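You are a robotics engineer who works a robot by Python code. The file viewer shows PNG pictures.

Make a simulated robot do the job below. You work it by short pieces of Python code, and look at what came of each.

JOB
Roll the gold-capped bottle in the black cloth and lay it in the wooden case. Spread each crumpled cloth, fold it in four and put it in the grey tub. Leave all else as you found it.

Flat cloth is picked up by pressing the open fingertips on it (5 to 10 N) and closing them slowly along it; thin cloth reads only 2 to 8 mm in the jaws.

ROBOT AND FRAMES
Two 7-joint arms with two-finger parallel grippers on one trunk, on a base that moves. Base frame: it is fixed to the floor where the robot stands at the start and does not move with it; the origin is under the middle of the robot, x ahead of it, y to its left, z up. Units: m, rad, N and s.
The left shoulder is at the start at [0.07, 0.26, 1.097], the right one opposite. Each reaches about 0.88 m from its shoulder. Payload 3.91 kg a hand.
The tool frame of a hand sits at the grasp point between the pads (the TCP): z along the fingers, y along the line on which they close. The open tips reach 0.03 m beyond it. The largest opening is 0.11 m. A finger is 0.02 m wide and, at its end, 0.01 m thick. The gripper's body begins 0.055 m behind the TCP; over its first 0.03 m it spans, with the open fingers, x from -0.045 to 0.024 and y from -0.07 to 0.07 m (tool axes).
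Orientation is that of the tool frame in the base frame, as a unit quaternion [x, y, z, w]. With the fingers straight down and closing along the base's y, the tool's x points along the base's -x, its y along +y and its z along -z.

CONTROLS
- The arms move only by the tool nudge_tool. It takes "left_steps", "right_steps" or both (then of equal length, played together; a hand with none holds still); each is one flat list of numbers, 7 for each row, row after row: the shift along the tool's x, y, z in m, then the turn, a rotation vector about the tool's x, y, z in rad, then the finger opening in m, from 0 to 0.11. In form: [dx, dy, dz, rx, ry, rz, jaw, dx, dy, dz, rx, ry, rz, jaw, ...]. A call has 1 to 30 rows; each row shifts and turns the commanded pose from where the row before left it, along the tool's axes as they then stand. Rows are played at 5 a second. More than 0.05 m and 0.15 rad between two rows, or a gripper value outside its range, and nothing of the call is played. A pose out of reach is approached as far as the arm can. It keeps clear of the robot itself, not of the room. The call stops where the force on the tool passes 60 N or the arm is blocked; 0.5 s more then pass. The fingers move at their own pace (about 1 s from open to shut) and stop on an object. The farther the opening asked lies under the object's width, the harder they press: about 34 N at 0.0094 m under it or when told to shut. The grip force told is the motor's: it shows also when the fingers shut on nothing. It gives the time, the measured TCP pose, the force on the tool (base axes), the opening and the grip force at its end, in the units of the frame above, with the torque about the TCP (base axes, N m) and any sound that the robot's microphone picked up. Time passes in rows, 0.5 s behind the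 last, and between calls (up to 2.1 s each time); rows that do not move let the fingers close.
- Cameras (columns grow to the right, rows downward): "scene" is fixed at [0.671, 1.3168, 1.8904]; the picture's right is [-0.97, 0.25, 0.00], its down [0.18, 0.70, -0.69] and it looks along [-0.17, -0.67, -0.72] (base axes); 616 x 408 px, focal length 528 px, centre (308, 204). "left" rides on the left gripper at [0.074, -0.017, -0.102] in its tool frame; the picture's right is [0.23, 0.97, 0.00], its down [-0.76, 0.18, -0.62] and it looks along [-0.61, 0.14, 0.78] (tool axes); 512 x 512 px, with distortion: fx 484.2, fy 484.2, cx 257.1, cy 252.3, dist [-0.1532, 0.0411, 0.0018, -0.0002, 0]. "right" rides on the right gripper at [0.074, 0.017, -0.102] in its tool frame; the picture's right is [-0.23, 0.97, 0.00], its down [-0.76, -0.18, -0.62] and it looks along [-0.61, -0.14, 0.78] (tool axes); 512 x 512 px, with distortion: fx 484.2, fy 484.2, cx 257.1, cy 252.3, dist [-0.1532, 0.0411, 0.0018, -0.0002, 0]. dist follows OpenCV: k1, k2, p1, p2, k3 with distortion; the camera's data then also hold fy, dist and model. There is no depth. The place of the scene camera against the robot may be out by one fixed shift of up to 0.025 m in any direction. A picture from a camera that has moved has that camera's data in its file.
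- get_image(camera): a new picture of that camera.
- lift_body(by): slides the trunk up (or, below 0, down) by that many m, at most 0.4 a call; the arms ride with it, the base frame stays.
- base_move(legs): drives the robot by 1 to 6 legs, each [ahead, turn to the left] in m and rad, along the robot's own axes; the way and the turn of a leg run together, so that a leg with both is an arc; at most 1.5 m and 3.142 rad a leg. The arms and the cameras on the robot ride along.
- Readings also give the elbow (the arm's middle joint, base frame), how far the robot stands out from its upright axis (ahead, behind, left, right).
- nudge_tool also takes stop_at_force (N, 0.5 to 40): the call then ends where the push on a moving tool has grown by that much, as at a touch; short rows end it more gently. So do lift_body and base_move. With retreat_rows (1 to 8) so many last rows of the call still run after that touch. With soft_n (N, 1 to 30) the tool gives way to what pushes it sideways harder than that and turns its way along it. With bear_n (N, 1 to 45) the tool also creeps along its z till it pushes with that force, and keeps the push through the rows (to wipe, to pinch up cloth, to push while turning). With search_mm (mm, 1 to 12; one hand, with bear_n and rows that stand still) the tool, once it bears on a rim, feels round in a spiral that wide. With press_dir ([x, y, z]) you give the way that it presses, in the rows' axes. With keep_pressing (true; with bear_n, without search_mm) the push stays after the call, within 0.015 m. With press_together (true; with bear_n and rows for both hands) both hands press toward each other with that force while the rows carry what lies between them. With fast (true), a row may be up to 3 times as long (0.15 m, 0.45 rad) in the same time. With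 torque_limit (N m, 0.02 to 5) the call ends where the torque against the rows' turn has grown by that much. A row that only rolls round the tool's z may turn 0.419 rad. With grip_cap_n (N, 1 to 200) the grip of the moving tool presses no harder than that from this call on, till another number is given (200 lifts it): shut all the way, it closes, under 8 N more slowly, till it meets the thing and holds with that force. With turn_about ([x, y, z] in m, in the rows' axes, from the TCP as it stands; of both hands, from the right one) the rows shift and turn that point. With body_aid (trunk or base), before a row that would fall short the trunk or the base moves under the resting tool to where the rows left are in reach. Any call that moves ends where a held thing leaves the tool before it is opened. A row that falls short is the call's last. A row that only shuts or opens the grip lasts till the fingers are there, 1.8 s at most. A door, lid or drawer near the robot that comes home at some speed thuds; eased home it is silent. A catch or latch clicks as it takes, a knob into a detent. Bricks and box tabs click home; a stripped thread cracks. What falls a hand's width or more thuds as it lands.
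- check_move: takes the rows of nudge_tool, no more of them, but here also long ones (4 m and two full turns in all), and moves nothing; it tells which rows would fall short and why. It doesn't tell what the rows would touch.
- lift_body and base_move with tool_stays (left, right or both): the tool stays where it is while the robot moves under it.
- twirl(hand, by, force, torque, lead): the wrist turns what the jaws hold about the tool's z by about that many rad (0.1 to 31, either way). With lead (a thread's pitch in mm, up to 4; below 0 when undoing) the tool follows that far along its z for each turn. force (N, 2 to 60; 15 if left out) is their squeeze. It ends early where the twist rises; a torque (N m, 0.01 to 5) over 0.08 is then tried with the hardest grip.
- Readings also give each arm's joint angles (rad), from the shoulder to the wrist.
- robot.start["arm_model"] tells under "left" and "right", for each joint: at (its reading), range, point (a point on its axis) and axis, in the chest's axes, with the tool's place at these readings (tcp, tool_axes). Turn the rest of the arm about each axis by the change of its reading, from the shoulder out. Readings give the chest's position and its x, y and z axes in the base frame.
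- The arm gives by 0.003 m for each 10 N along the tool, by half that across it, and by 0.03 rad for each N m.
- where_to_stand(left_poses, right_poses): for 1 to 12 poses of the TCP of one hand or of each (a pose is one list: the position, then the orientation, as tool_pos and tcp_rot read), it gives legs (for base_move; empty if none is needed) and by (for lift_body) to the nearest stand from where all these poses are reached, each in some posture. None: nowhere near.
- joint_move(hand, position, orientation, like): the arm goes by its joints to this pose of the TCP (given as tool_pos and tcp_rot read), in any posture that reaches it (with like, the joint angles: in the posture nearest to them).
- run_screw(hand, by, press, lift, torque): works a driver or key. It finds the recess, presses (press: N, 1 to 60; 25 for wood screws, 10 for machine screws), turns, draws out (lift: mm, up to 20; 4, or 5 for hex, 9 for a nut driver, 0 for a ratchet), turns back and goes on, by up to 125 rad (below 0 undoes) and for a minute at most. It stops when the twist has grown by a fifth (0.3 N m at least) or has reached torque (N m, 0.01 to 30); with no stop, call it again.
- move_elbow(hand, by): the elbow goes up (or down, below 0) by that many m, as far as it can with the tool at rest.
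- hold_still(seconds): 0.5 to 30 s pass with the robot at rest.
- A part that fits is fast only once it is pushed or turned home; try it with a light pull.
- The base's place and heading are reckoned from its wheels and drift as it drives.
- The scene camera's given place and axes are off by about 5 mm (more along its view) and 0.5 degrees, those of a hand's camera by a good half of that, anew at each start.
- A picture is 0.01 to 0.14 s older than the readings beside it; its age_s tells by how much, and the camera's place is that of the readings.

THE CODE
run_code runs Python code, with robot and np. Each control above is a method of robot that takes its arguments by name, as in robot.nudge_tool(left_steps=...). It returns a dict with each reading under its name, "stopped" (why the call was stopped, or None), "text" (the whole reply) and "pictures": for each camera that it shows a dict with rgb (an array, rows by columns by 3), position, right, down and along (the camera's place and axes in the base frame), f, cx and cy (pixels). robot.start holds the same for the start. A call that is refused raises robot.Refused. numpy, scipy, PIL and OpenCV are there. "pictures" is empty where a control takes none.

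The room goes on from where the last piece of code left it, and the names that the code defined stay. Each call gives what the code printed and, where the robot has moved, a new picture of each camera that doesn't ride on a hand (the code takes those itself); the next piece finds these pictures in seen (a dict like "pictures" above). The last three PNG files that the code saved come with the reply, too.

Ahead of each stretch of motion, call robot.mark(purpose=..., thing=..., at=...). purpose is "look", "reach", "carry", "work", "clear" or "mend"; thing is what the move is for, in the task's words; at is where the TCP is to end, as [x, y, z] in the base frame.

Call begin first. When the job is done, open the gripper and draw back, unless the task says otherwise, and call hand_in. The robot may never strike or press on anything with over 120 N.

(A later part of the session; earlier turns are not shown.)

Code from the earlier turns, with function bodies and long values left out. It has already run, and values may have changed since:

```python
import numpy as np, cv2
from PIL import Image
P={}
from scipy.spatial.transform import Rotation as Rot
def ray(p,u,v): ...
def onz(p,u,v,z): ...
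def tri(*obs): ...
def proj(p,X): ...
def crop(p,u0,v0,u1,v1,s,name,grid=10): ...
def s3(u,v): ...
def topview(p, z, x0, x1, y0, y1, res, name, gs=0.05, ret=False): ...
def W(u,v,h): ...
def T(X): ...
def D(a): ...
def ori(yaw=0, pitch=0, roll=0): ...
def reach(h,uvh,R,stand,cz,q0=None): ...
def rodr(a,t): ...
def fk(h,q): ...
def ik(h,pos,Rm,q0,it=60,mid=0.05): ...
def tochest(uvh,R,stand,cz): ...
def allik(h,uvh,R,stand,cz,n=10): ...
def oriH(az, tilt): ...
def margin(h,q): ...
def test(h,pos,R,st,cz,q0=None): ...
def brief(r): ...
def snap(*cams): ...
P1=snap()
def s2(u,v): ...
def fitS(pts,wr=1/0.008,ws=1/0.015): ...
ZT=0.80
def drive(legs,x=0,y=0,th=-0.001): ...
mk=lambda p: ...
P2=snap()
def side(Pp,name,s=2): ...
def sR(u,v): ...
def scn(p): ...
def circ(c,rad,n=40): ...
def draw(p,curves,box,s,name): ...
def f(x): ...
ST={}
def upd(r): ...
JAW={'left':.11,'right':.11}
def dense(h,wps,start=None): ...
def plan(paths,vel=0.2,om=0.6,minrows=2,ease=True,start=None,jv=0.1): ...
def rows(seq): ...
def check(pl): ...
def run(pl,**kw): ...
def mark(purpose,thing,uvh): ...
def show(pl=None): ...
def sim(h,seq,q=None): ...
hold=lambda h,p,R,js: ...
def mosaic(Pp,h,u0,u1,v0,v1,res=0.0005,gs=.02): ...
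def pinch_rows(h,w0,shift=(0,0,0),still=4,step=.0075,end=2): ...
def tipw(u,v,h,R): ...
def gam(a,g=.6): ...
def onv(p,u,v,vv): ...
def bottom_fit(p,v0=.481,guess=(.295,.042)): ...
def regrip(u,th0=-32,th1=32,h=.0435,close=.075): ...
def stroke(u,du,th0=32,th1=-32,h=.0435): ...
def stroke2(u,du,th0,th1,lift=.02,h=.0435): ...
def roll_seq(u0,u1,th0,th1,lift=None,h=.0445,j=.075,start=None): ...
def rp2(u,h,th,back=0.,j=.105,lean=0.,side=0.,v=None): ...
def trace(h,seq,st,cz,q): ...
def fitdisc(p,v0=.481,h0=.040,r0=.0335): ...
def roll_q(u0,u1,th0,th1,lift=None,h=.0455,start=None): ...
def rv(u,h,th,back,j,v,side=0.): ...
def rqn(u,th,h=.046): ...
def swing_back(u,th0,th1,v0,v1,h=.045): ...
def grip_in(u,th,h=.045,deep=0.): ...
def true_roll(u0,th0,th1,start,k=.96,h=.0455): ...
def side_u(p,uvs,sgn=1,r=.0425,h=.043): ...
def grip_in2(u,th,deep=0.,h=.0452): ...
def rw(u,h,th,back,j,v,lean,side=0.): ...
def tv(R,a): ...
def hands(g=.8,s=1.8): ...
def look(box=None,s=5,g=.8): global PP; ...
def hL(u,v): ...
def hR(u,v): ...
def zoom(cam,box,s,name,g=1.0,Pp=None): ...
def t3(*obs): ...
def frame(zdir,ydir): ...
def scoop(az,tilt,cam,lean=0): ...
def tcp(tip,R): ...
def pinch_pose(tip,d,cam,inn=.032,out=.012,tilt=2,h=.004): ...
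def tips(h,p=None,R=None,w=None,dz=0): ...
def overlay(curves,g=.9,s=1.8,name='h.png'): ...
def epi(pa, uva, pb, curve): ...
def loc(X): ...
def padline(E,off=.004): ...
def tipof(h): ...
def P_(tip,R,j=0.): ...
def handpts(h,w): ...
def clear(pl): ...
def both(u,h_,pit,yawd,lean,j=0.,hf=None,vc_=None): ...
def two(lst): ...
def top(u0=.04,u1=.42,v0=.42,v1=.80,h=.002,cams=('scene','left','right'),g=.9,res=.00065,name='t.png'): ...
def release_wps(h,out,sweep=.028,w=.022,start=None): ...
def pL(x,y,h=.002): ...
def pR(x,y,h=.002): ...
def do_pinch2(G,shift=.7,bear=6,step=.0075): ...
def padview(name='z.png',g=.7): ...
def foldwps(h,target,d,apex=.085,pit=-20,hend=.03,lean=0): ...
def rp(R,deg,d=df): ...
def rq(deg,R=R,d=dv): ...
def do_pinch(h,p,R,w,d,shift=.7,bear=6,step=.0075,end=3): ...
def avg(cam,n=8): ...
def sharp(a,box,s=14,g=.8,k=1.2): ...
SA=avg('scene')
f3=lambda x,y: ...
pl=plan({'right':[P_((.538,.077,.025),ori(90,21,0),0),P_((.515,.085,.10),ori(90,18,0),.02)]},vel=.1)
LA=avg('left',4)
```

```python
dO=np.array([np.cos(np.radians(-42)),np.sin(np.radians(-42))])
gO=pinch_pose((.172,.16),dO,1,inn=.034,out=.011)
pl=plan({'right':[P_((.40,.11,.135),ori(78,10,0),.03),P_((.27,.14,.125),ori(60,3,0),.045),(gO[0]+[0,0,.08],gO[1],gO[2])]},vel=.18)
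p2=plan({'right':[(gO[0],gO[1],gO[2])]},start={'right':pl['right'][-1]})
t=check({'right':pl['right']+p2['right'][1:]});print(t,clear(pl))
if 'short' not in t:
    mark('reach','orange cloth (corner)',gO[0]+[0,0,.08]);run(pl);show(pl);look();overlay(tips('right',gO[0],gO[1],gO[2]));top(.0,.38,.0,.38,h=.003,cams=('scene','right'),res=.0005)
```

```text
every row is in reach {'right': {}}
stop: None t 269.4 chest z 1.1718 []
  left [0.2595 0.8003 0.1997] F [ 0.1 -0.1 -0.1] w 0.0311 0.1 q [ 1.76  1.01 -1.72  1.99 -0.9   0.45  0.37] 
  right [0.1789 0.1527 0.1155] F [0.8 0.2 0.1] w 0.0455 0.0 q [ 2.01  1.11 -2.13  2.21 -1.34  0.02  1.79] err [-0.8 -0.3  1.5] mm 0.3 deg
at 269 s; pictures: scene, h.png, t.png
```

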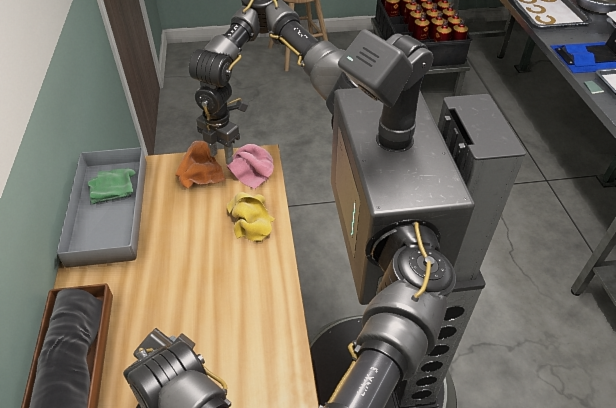

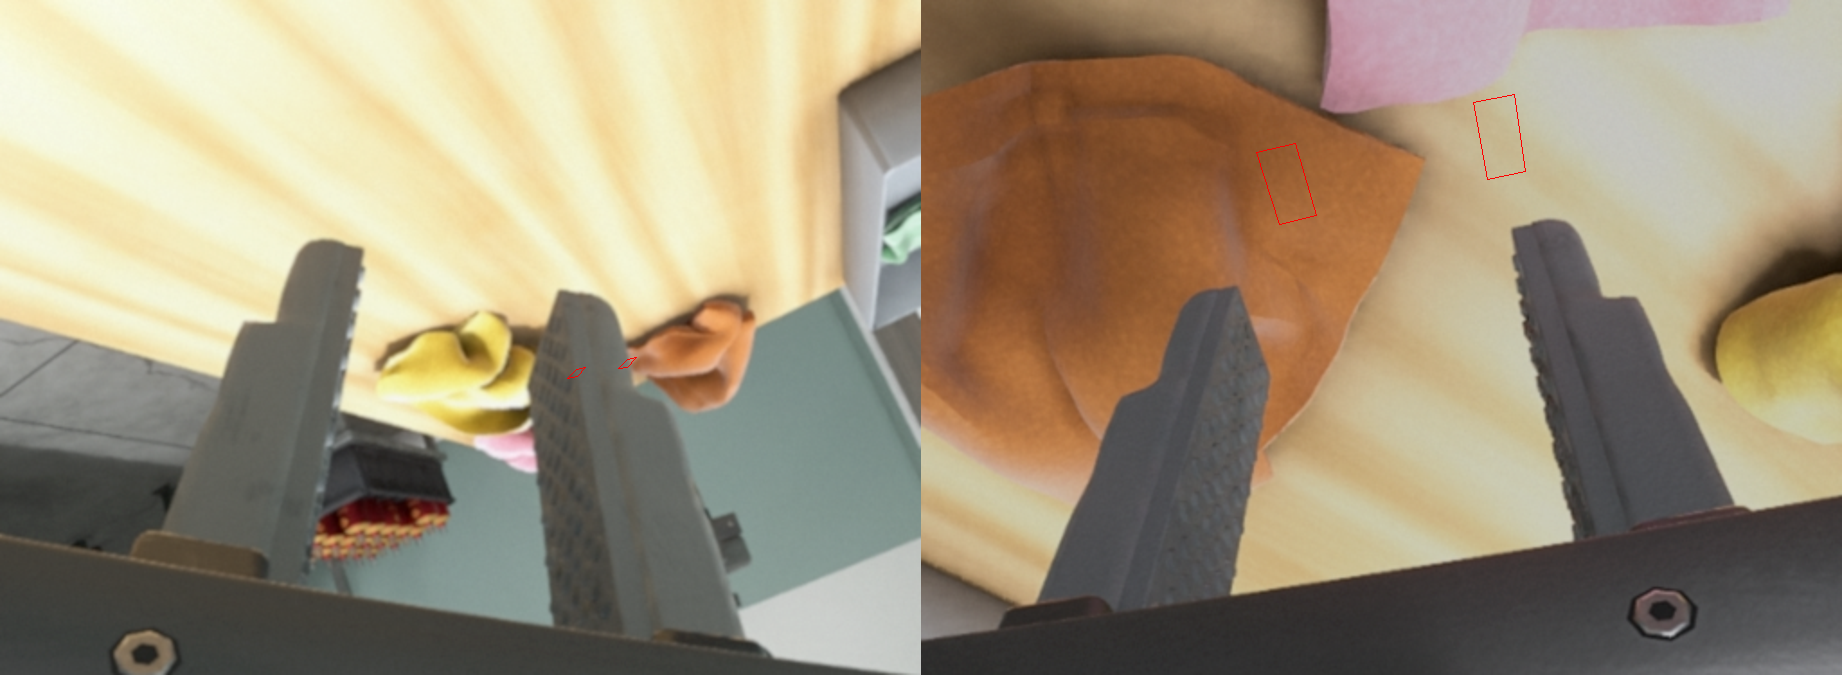

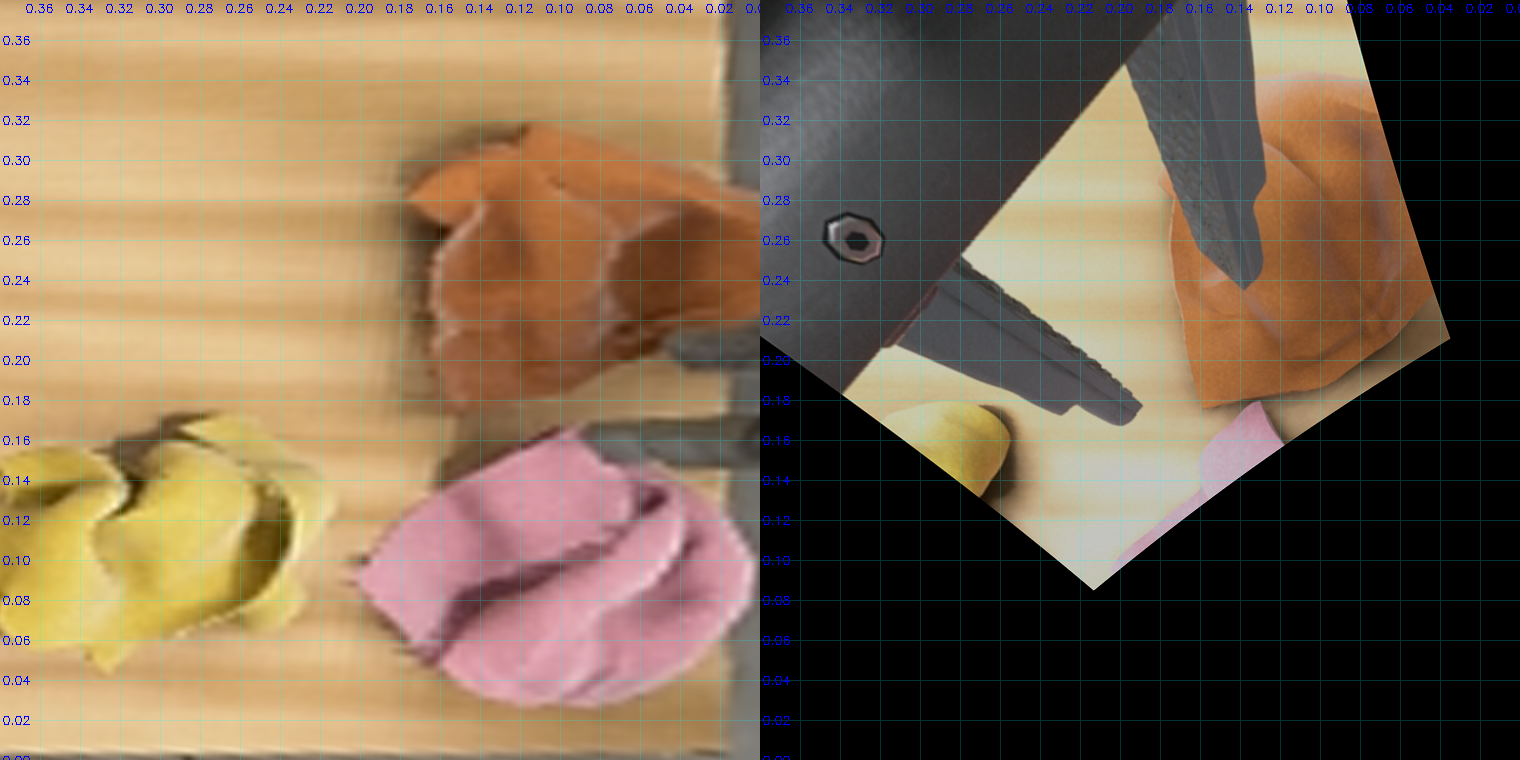

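```python
O1=pR(1424,158,.003);print(O1,t3((PP['right'],*hR(1322,107)),(PP['scene'],226,165)))
dO=np.array([np.cos(np.radians(-40)),np.sin(np.radians(-40))])
gO=pinch_pose(O1[:2],dO,1,inn=.034,out=.010)
mark('reach','orange cloth (corner)',gO[0]);do_pinch('right',*gO);look();padview()
```

```text
[0.17572083 0.15859028 0.003     ] (array([0.1679, 0.1281, 0.0352]), array([2., 2.]))
stop: None t 273.7 chest z 1.1716 []
  left [0.2593 0.801  0.1996] F [ 0.  -0.2 -0.2] w 0.0311 0.0 q [ 1.76  1.01 -1.72  1.99 -0.9   0.45  0.37] 
  right [0.1968 0.1413 0.0315] F [-0.3  0.4  5.6] w 0.0025 33.4 q [ 1.79  1.07 -2.2   2.04 -1.14 -0.14  1.62] err [ 0.  -0.1 -2.6] mm 0.3 deg
[-0.26, 1.11, 5.44]
at 274 s; pictures: scene, h.png, z.png
```

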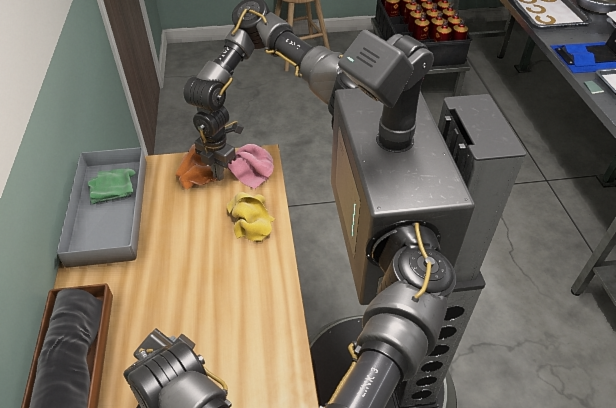

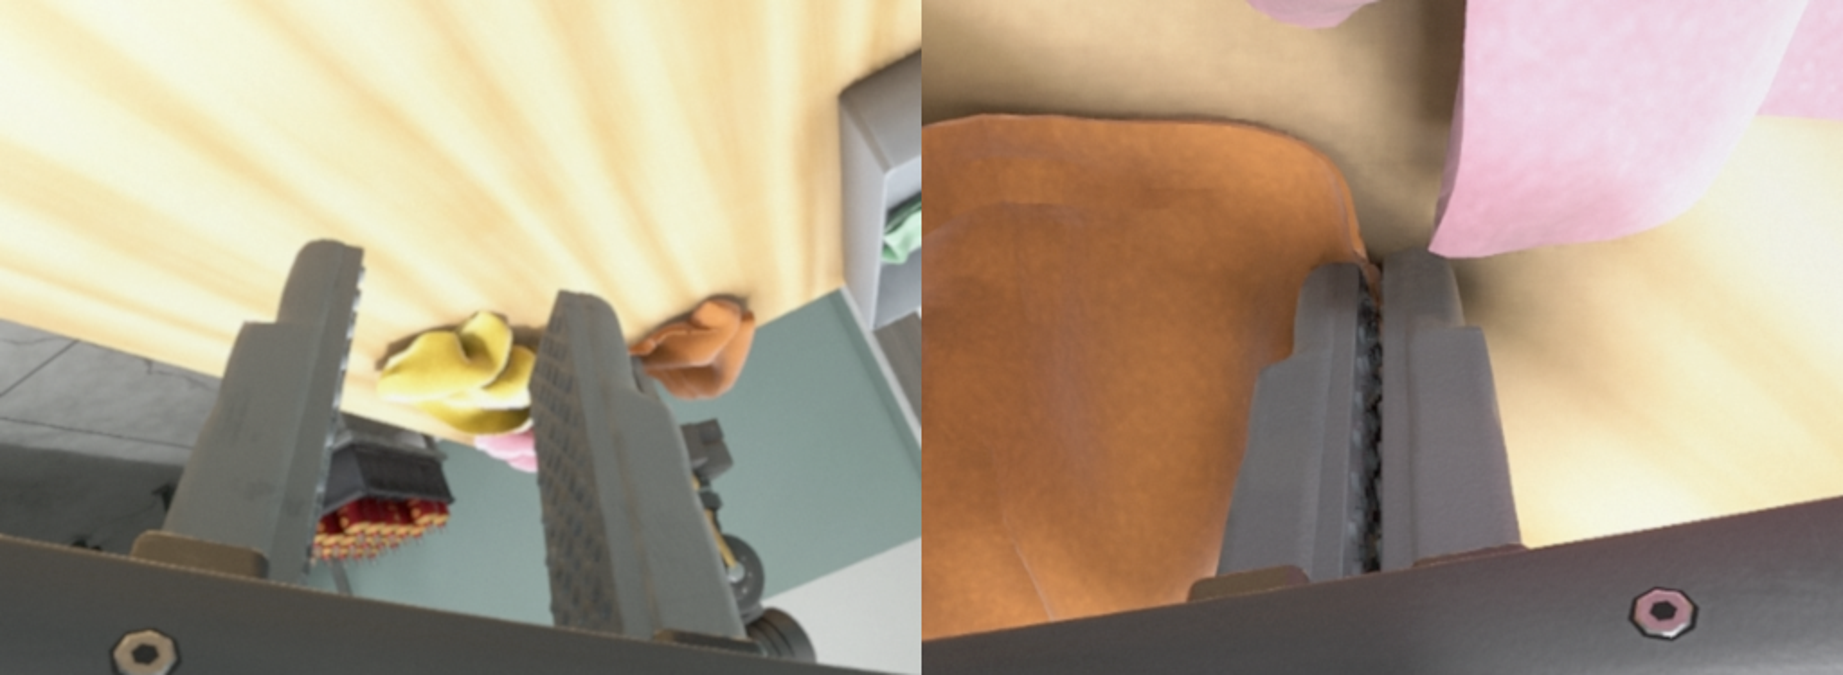

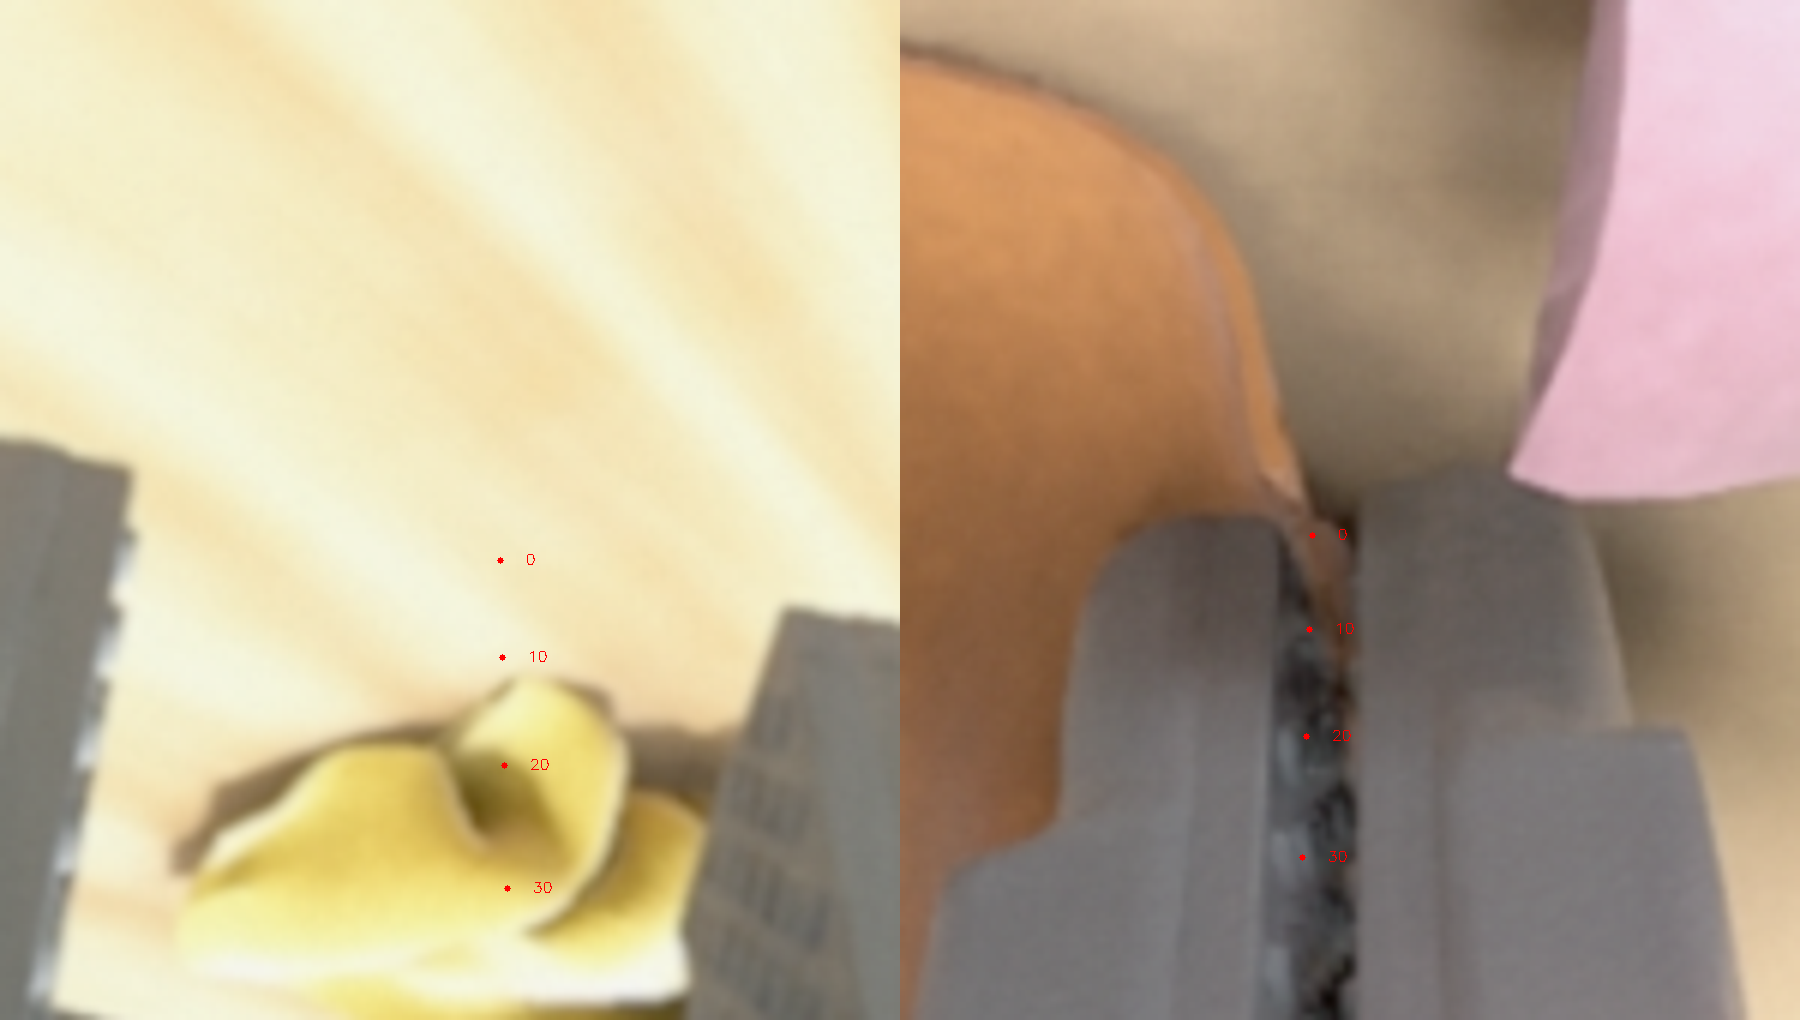

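```python
Rv=ori(-90,0,-58)
pl=plan({'right':[P_((.215,.15,.06),ori(55,0,2)),P_((.25,.17,.22),ori(70,0,10)),P_((.27,.29,.345),ori(85,0,17)),P_((.26,.47,.36),ori(90,0,20))],
         'left':[((.26,.795,.198),ori(-128,0,-42),.036),((.26,.77,.19),ori(-112,0,-48),.05),((.26,.75,.183),ori(-100,0,-54),.062),((.26,.735,.18),Rv,.07)]},vel=.18)
t=check(pl);print(t,clear(pl))
if 'short' not in t:
    mark('carry','orange cloth (hang out)',pl['right'][-1][0]);run(pl);show(pl);upd(robot.hold_still(seconds=1.0));look((130,170,260,300),7)
```

```text
every row is in reach {'right': {}, 'left': {}}
stop: None t 278.0 chest z 1.1717 []
  left [0.2607 0.7342 0.1796] F [ 0.2 -0.2  0.1] w 0.071 0.1 q [ 1.48  0.99 -1.6   1.98 -0.6   0.43  1.16] err [ 0.7 -0.8 -0.4] mm 0.2 deg
  right [0.26   0.4583 0.3863] F [ 0.6 -0.3 -0.3] w 0.0025 33.8 q [ 2.33  0.48 -1.83  1.81 -1.07  0.73  1.56] err [ 0.  -1.5 -1.9] mm 0.4 deg
at 280 s; pictures: scene, h.png, a.png
```

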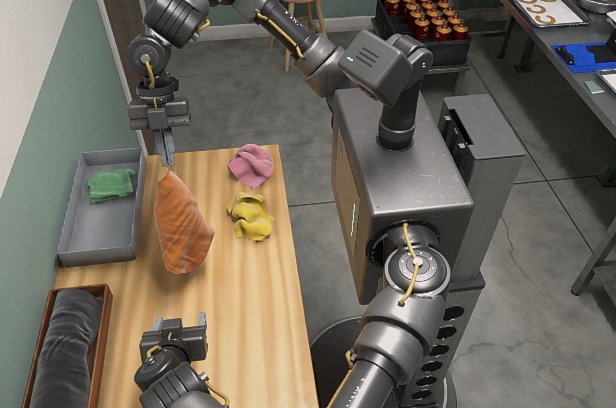

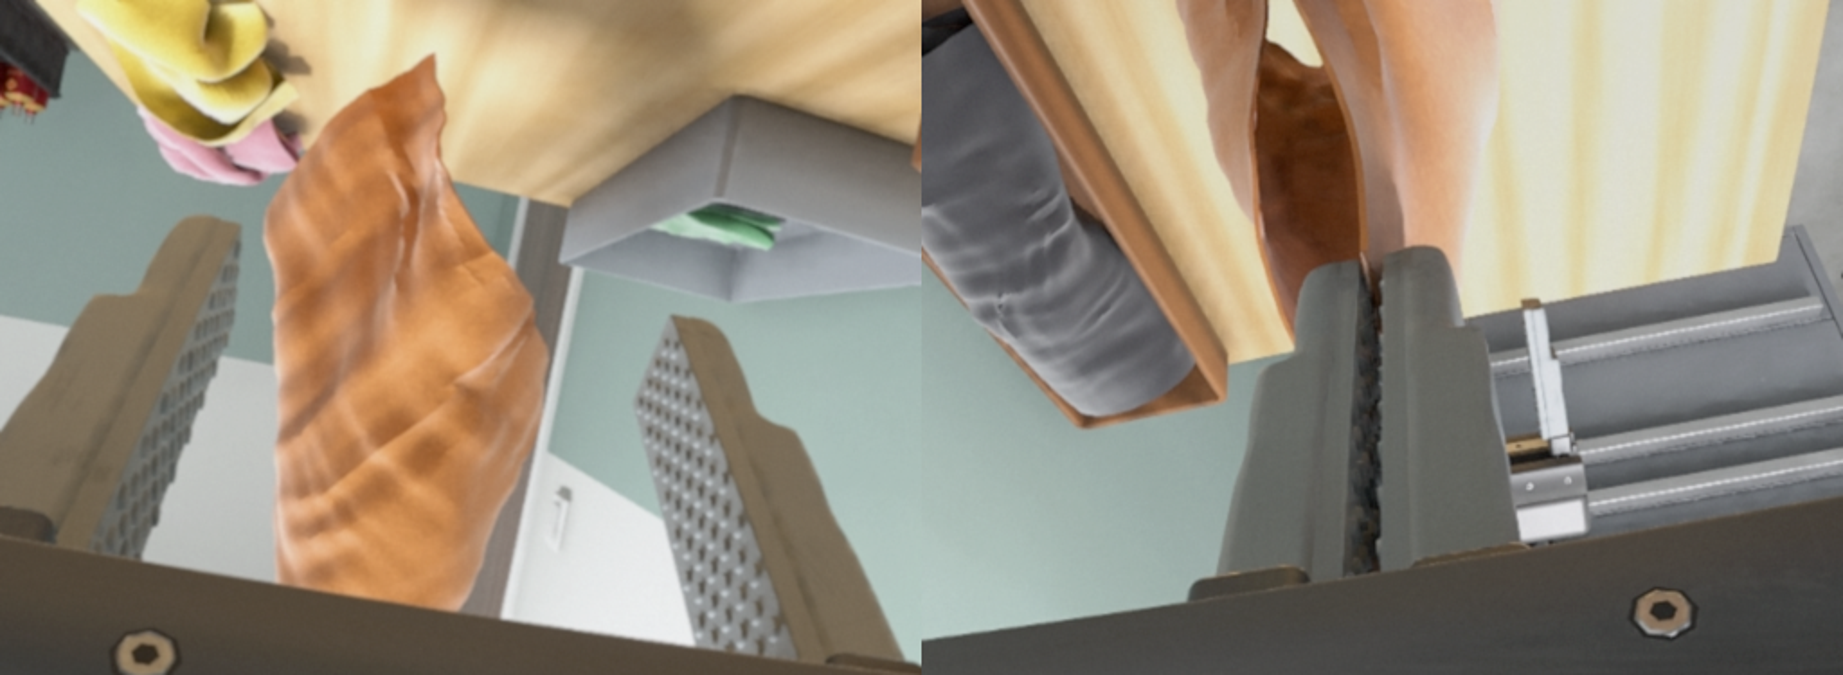

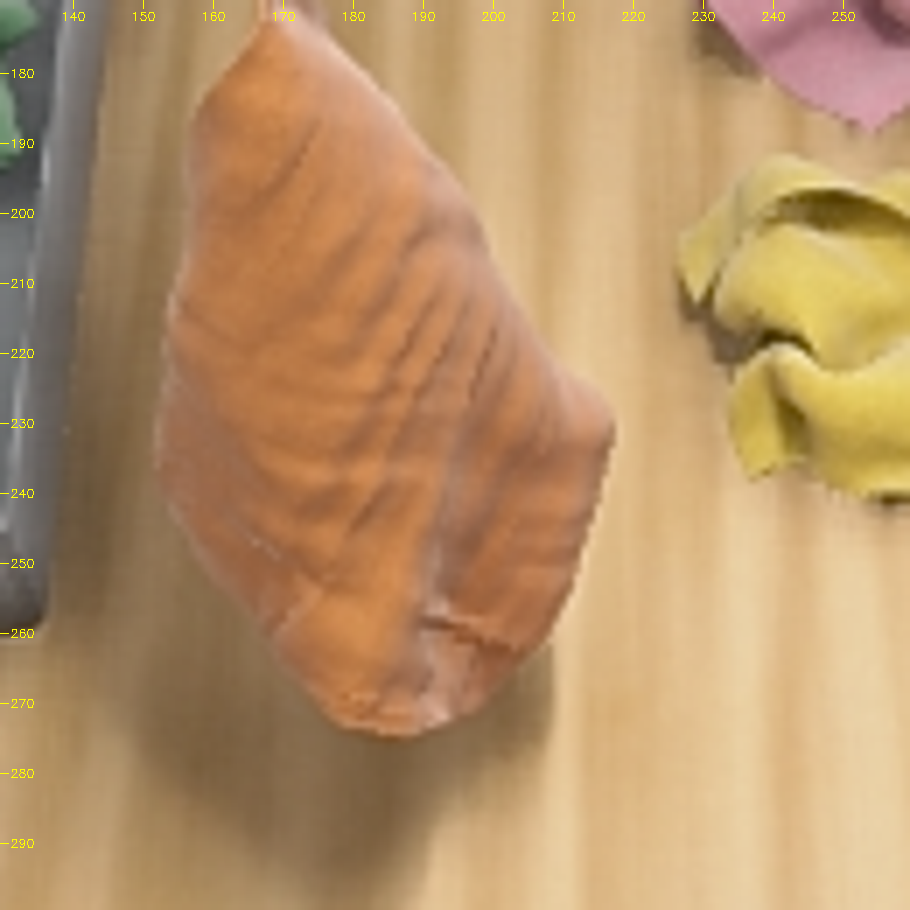

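```python
def spin(h,deg,step=.26):
    p,R=ST[h]['p'],ST[h]['R'];a=np.radians(deg);n=int(np.ceil(abs(a)/step))+1
    wt=np.ones(n);wt[0]=wt[-1]=.5;c=np.r_[0,np.cumsum(wt)]/wt.sum()
    return {h:[(p,R*Rot.from_rotvec([0,0,-a*k]),JAW[h]) for k in c]}
pl=spin('right',110);print(tv(pl['right'][-1][1],[1,0,0]));t=check(pl);print(t)
if 'short' not in t:
    mark('work','orange cloth (spread)',pl['right'][-1][0]);run(pl);show(pl);upd(robot.hold_still(seconds=.7));look((130,170,260,300),7)
```

```text
[0.93893785 0.32314072 0.11821928]
every row is in reach
stop: None t 284.1 chest z 1.1725 []
  left [0.2606 0.7347 0.1794] F [ 0.2 -0.3 -0.1] w 0.071 0.0 q [ 1.48  0.99 -1.6   1.98 -0.6   0.43  1.16] 
  right [0.2605 0.4589 0.386 ] F [ 1.   0.4 -0.3] w 0.0025 33.9 q [ 2.46  0.44 -2.07  1.84 -0.82  0.78 -0.28] err [ 0.2  0.5 -0.2] mm 0.4 deg
at 285 s; pictures: scene, h.png, a.png
```

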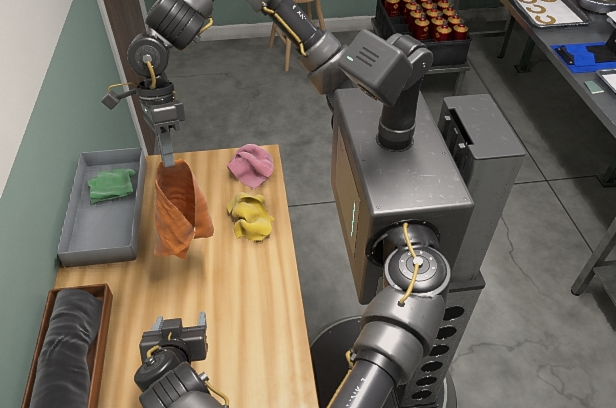

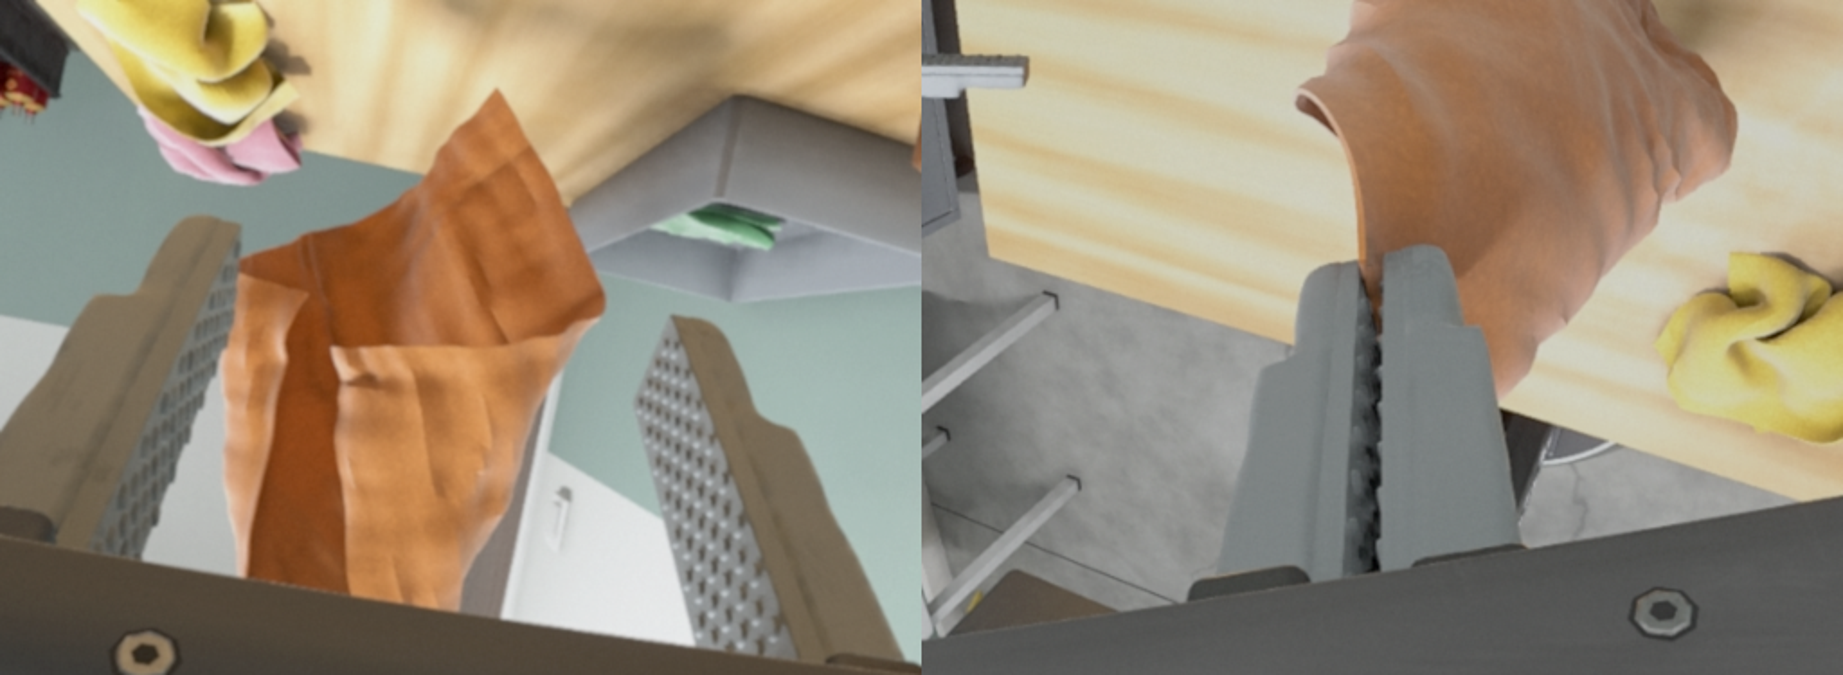

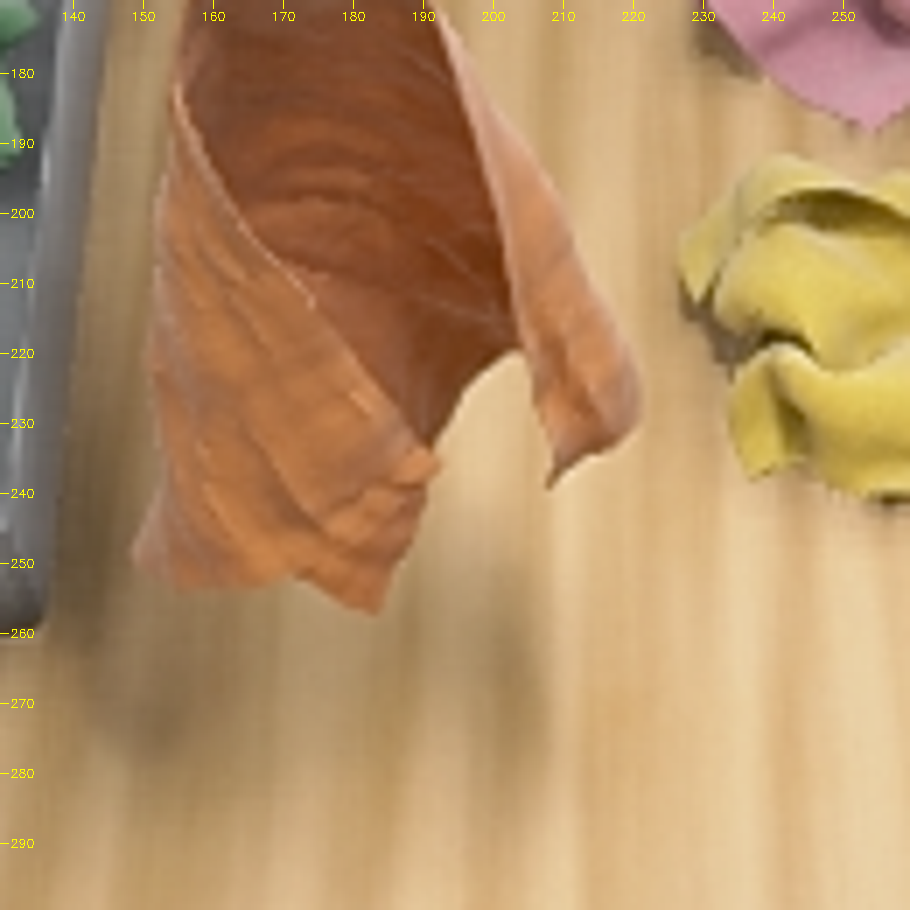

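```python
L_,S_=PP['left'],PP['scene']
print('C2',t3((L_,*hL(308,294)),(S_,208,239.5)));print('C1',t3((L_,*hL(330,346)),(S_,192.5,235.5)));print('bottom',t3((L_,*hL(497,88)),(S_,183,257.5)))
Image.fromarray(sharp(L_['rgb'].astype(float),(110,35,350,340),4,.9,.5)).save('a.png')
Image.fromarray(sharp(avg('scene',4)['rgb'],(140,155,230,265),11,.8,.8)).save('b.png')
```

```text
C2 (array([0.2139, 0.5027, 0.1531]), array([7., 7.]))
C1 (array([0.236 , 0.5059, 0.1738]), array([2.7, 2.7]))
bottom (array([0.2827, 0.4616, 0.0432]), array([0.8, 0.8]))
at 288 s; pictures: a.png, b.png
```

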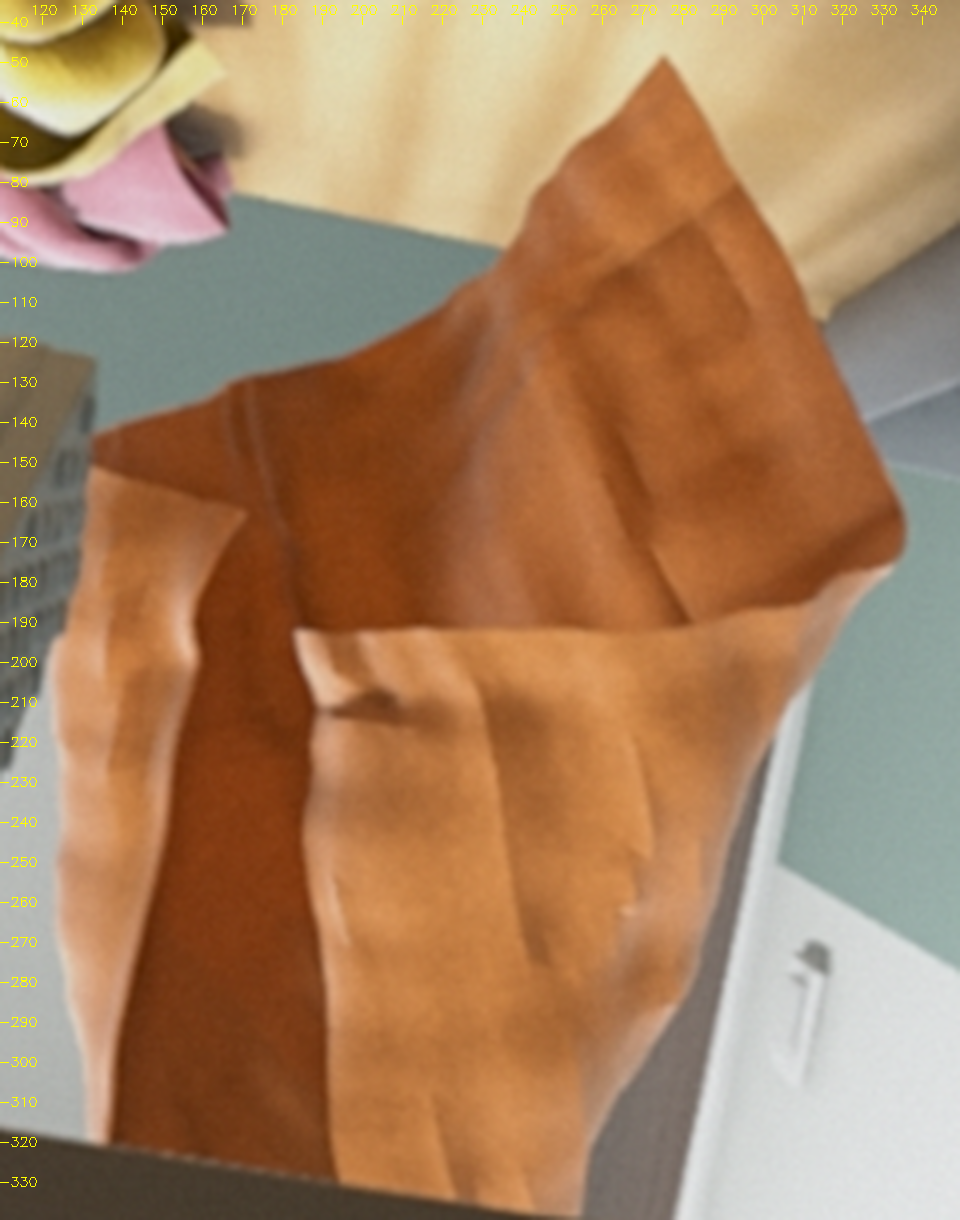

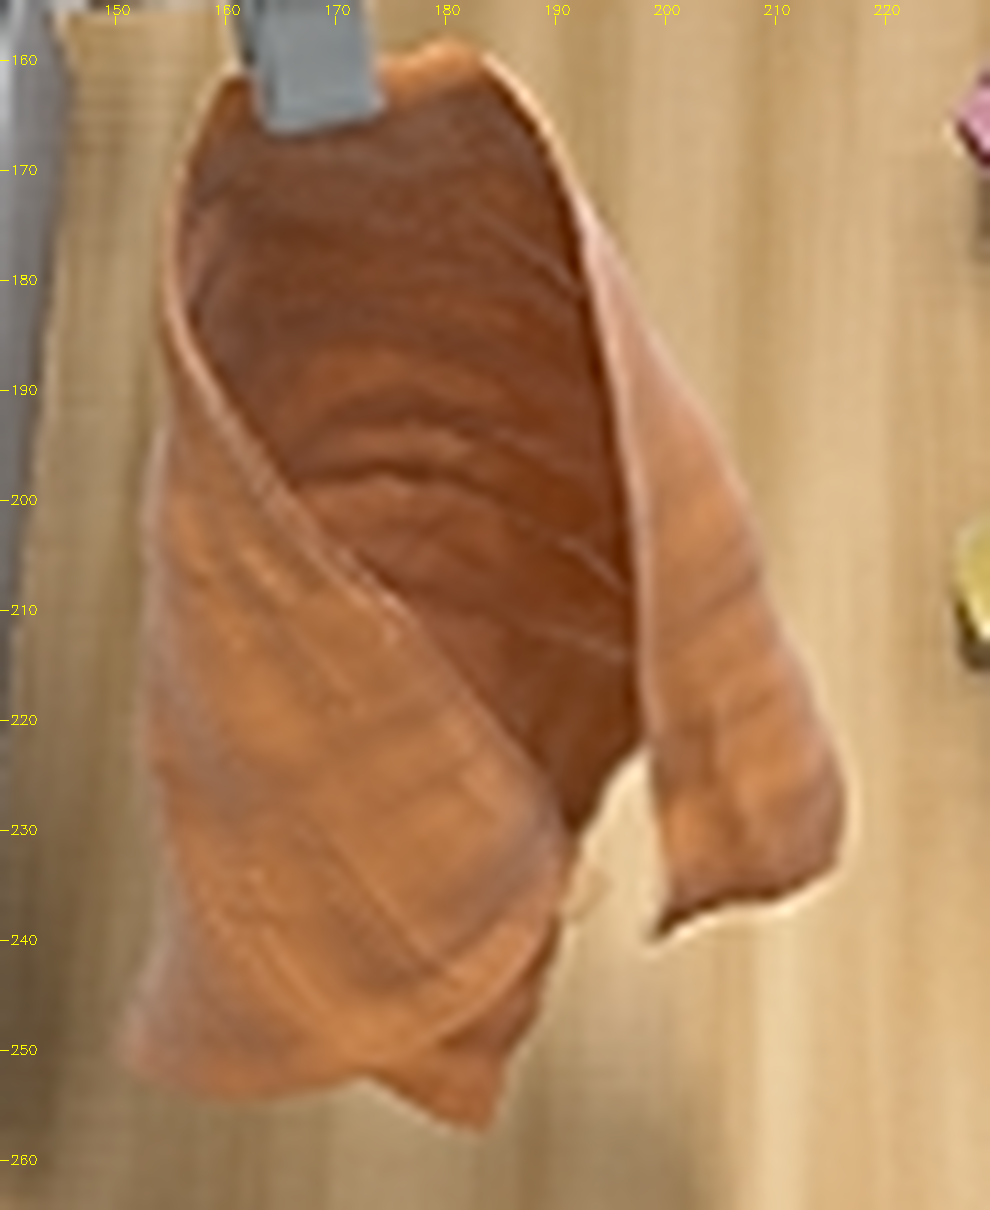

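```python
def settle(n=5):
    prev=None
    for i in range(n):
        look();a=PP['left']['rgb'].astype(float)
        if prev is not None:
            d=(np.abs(cv2.GaussianBlur(a-prev,(0,0),1.5)).max(2)>14).sum();print('changed px',d)
            if d<60: break
        prev=a
settle()
L_,S_=PP['left'],avg('scene',3)
Image.fromarray(sharp(L_['rgb'].astype(float),(110,35,350,340),4,.9,.5)).save('a.png')
Image.fromarray(sharp(S_['rgb'],(140,155,230,265),11,.8,.8)).save('b.png')
```

```text
changed px 106740
changed px 6262
changed px 0
at 291 s; pictures: h.png, a.png, b.png
```

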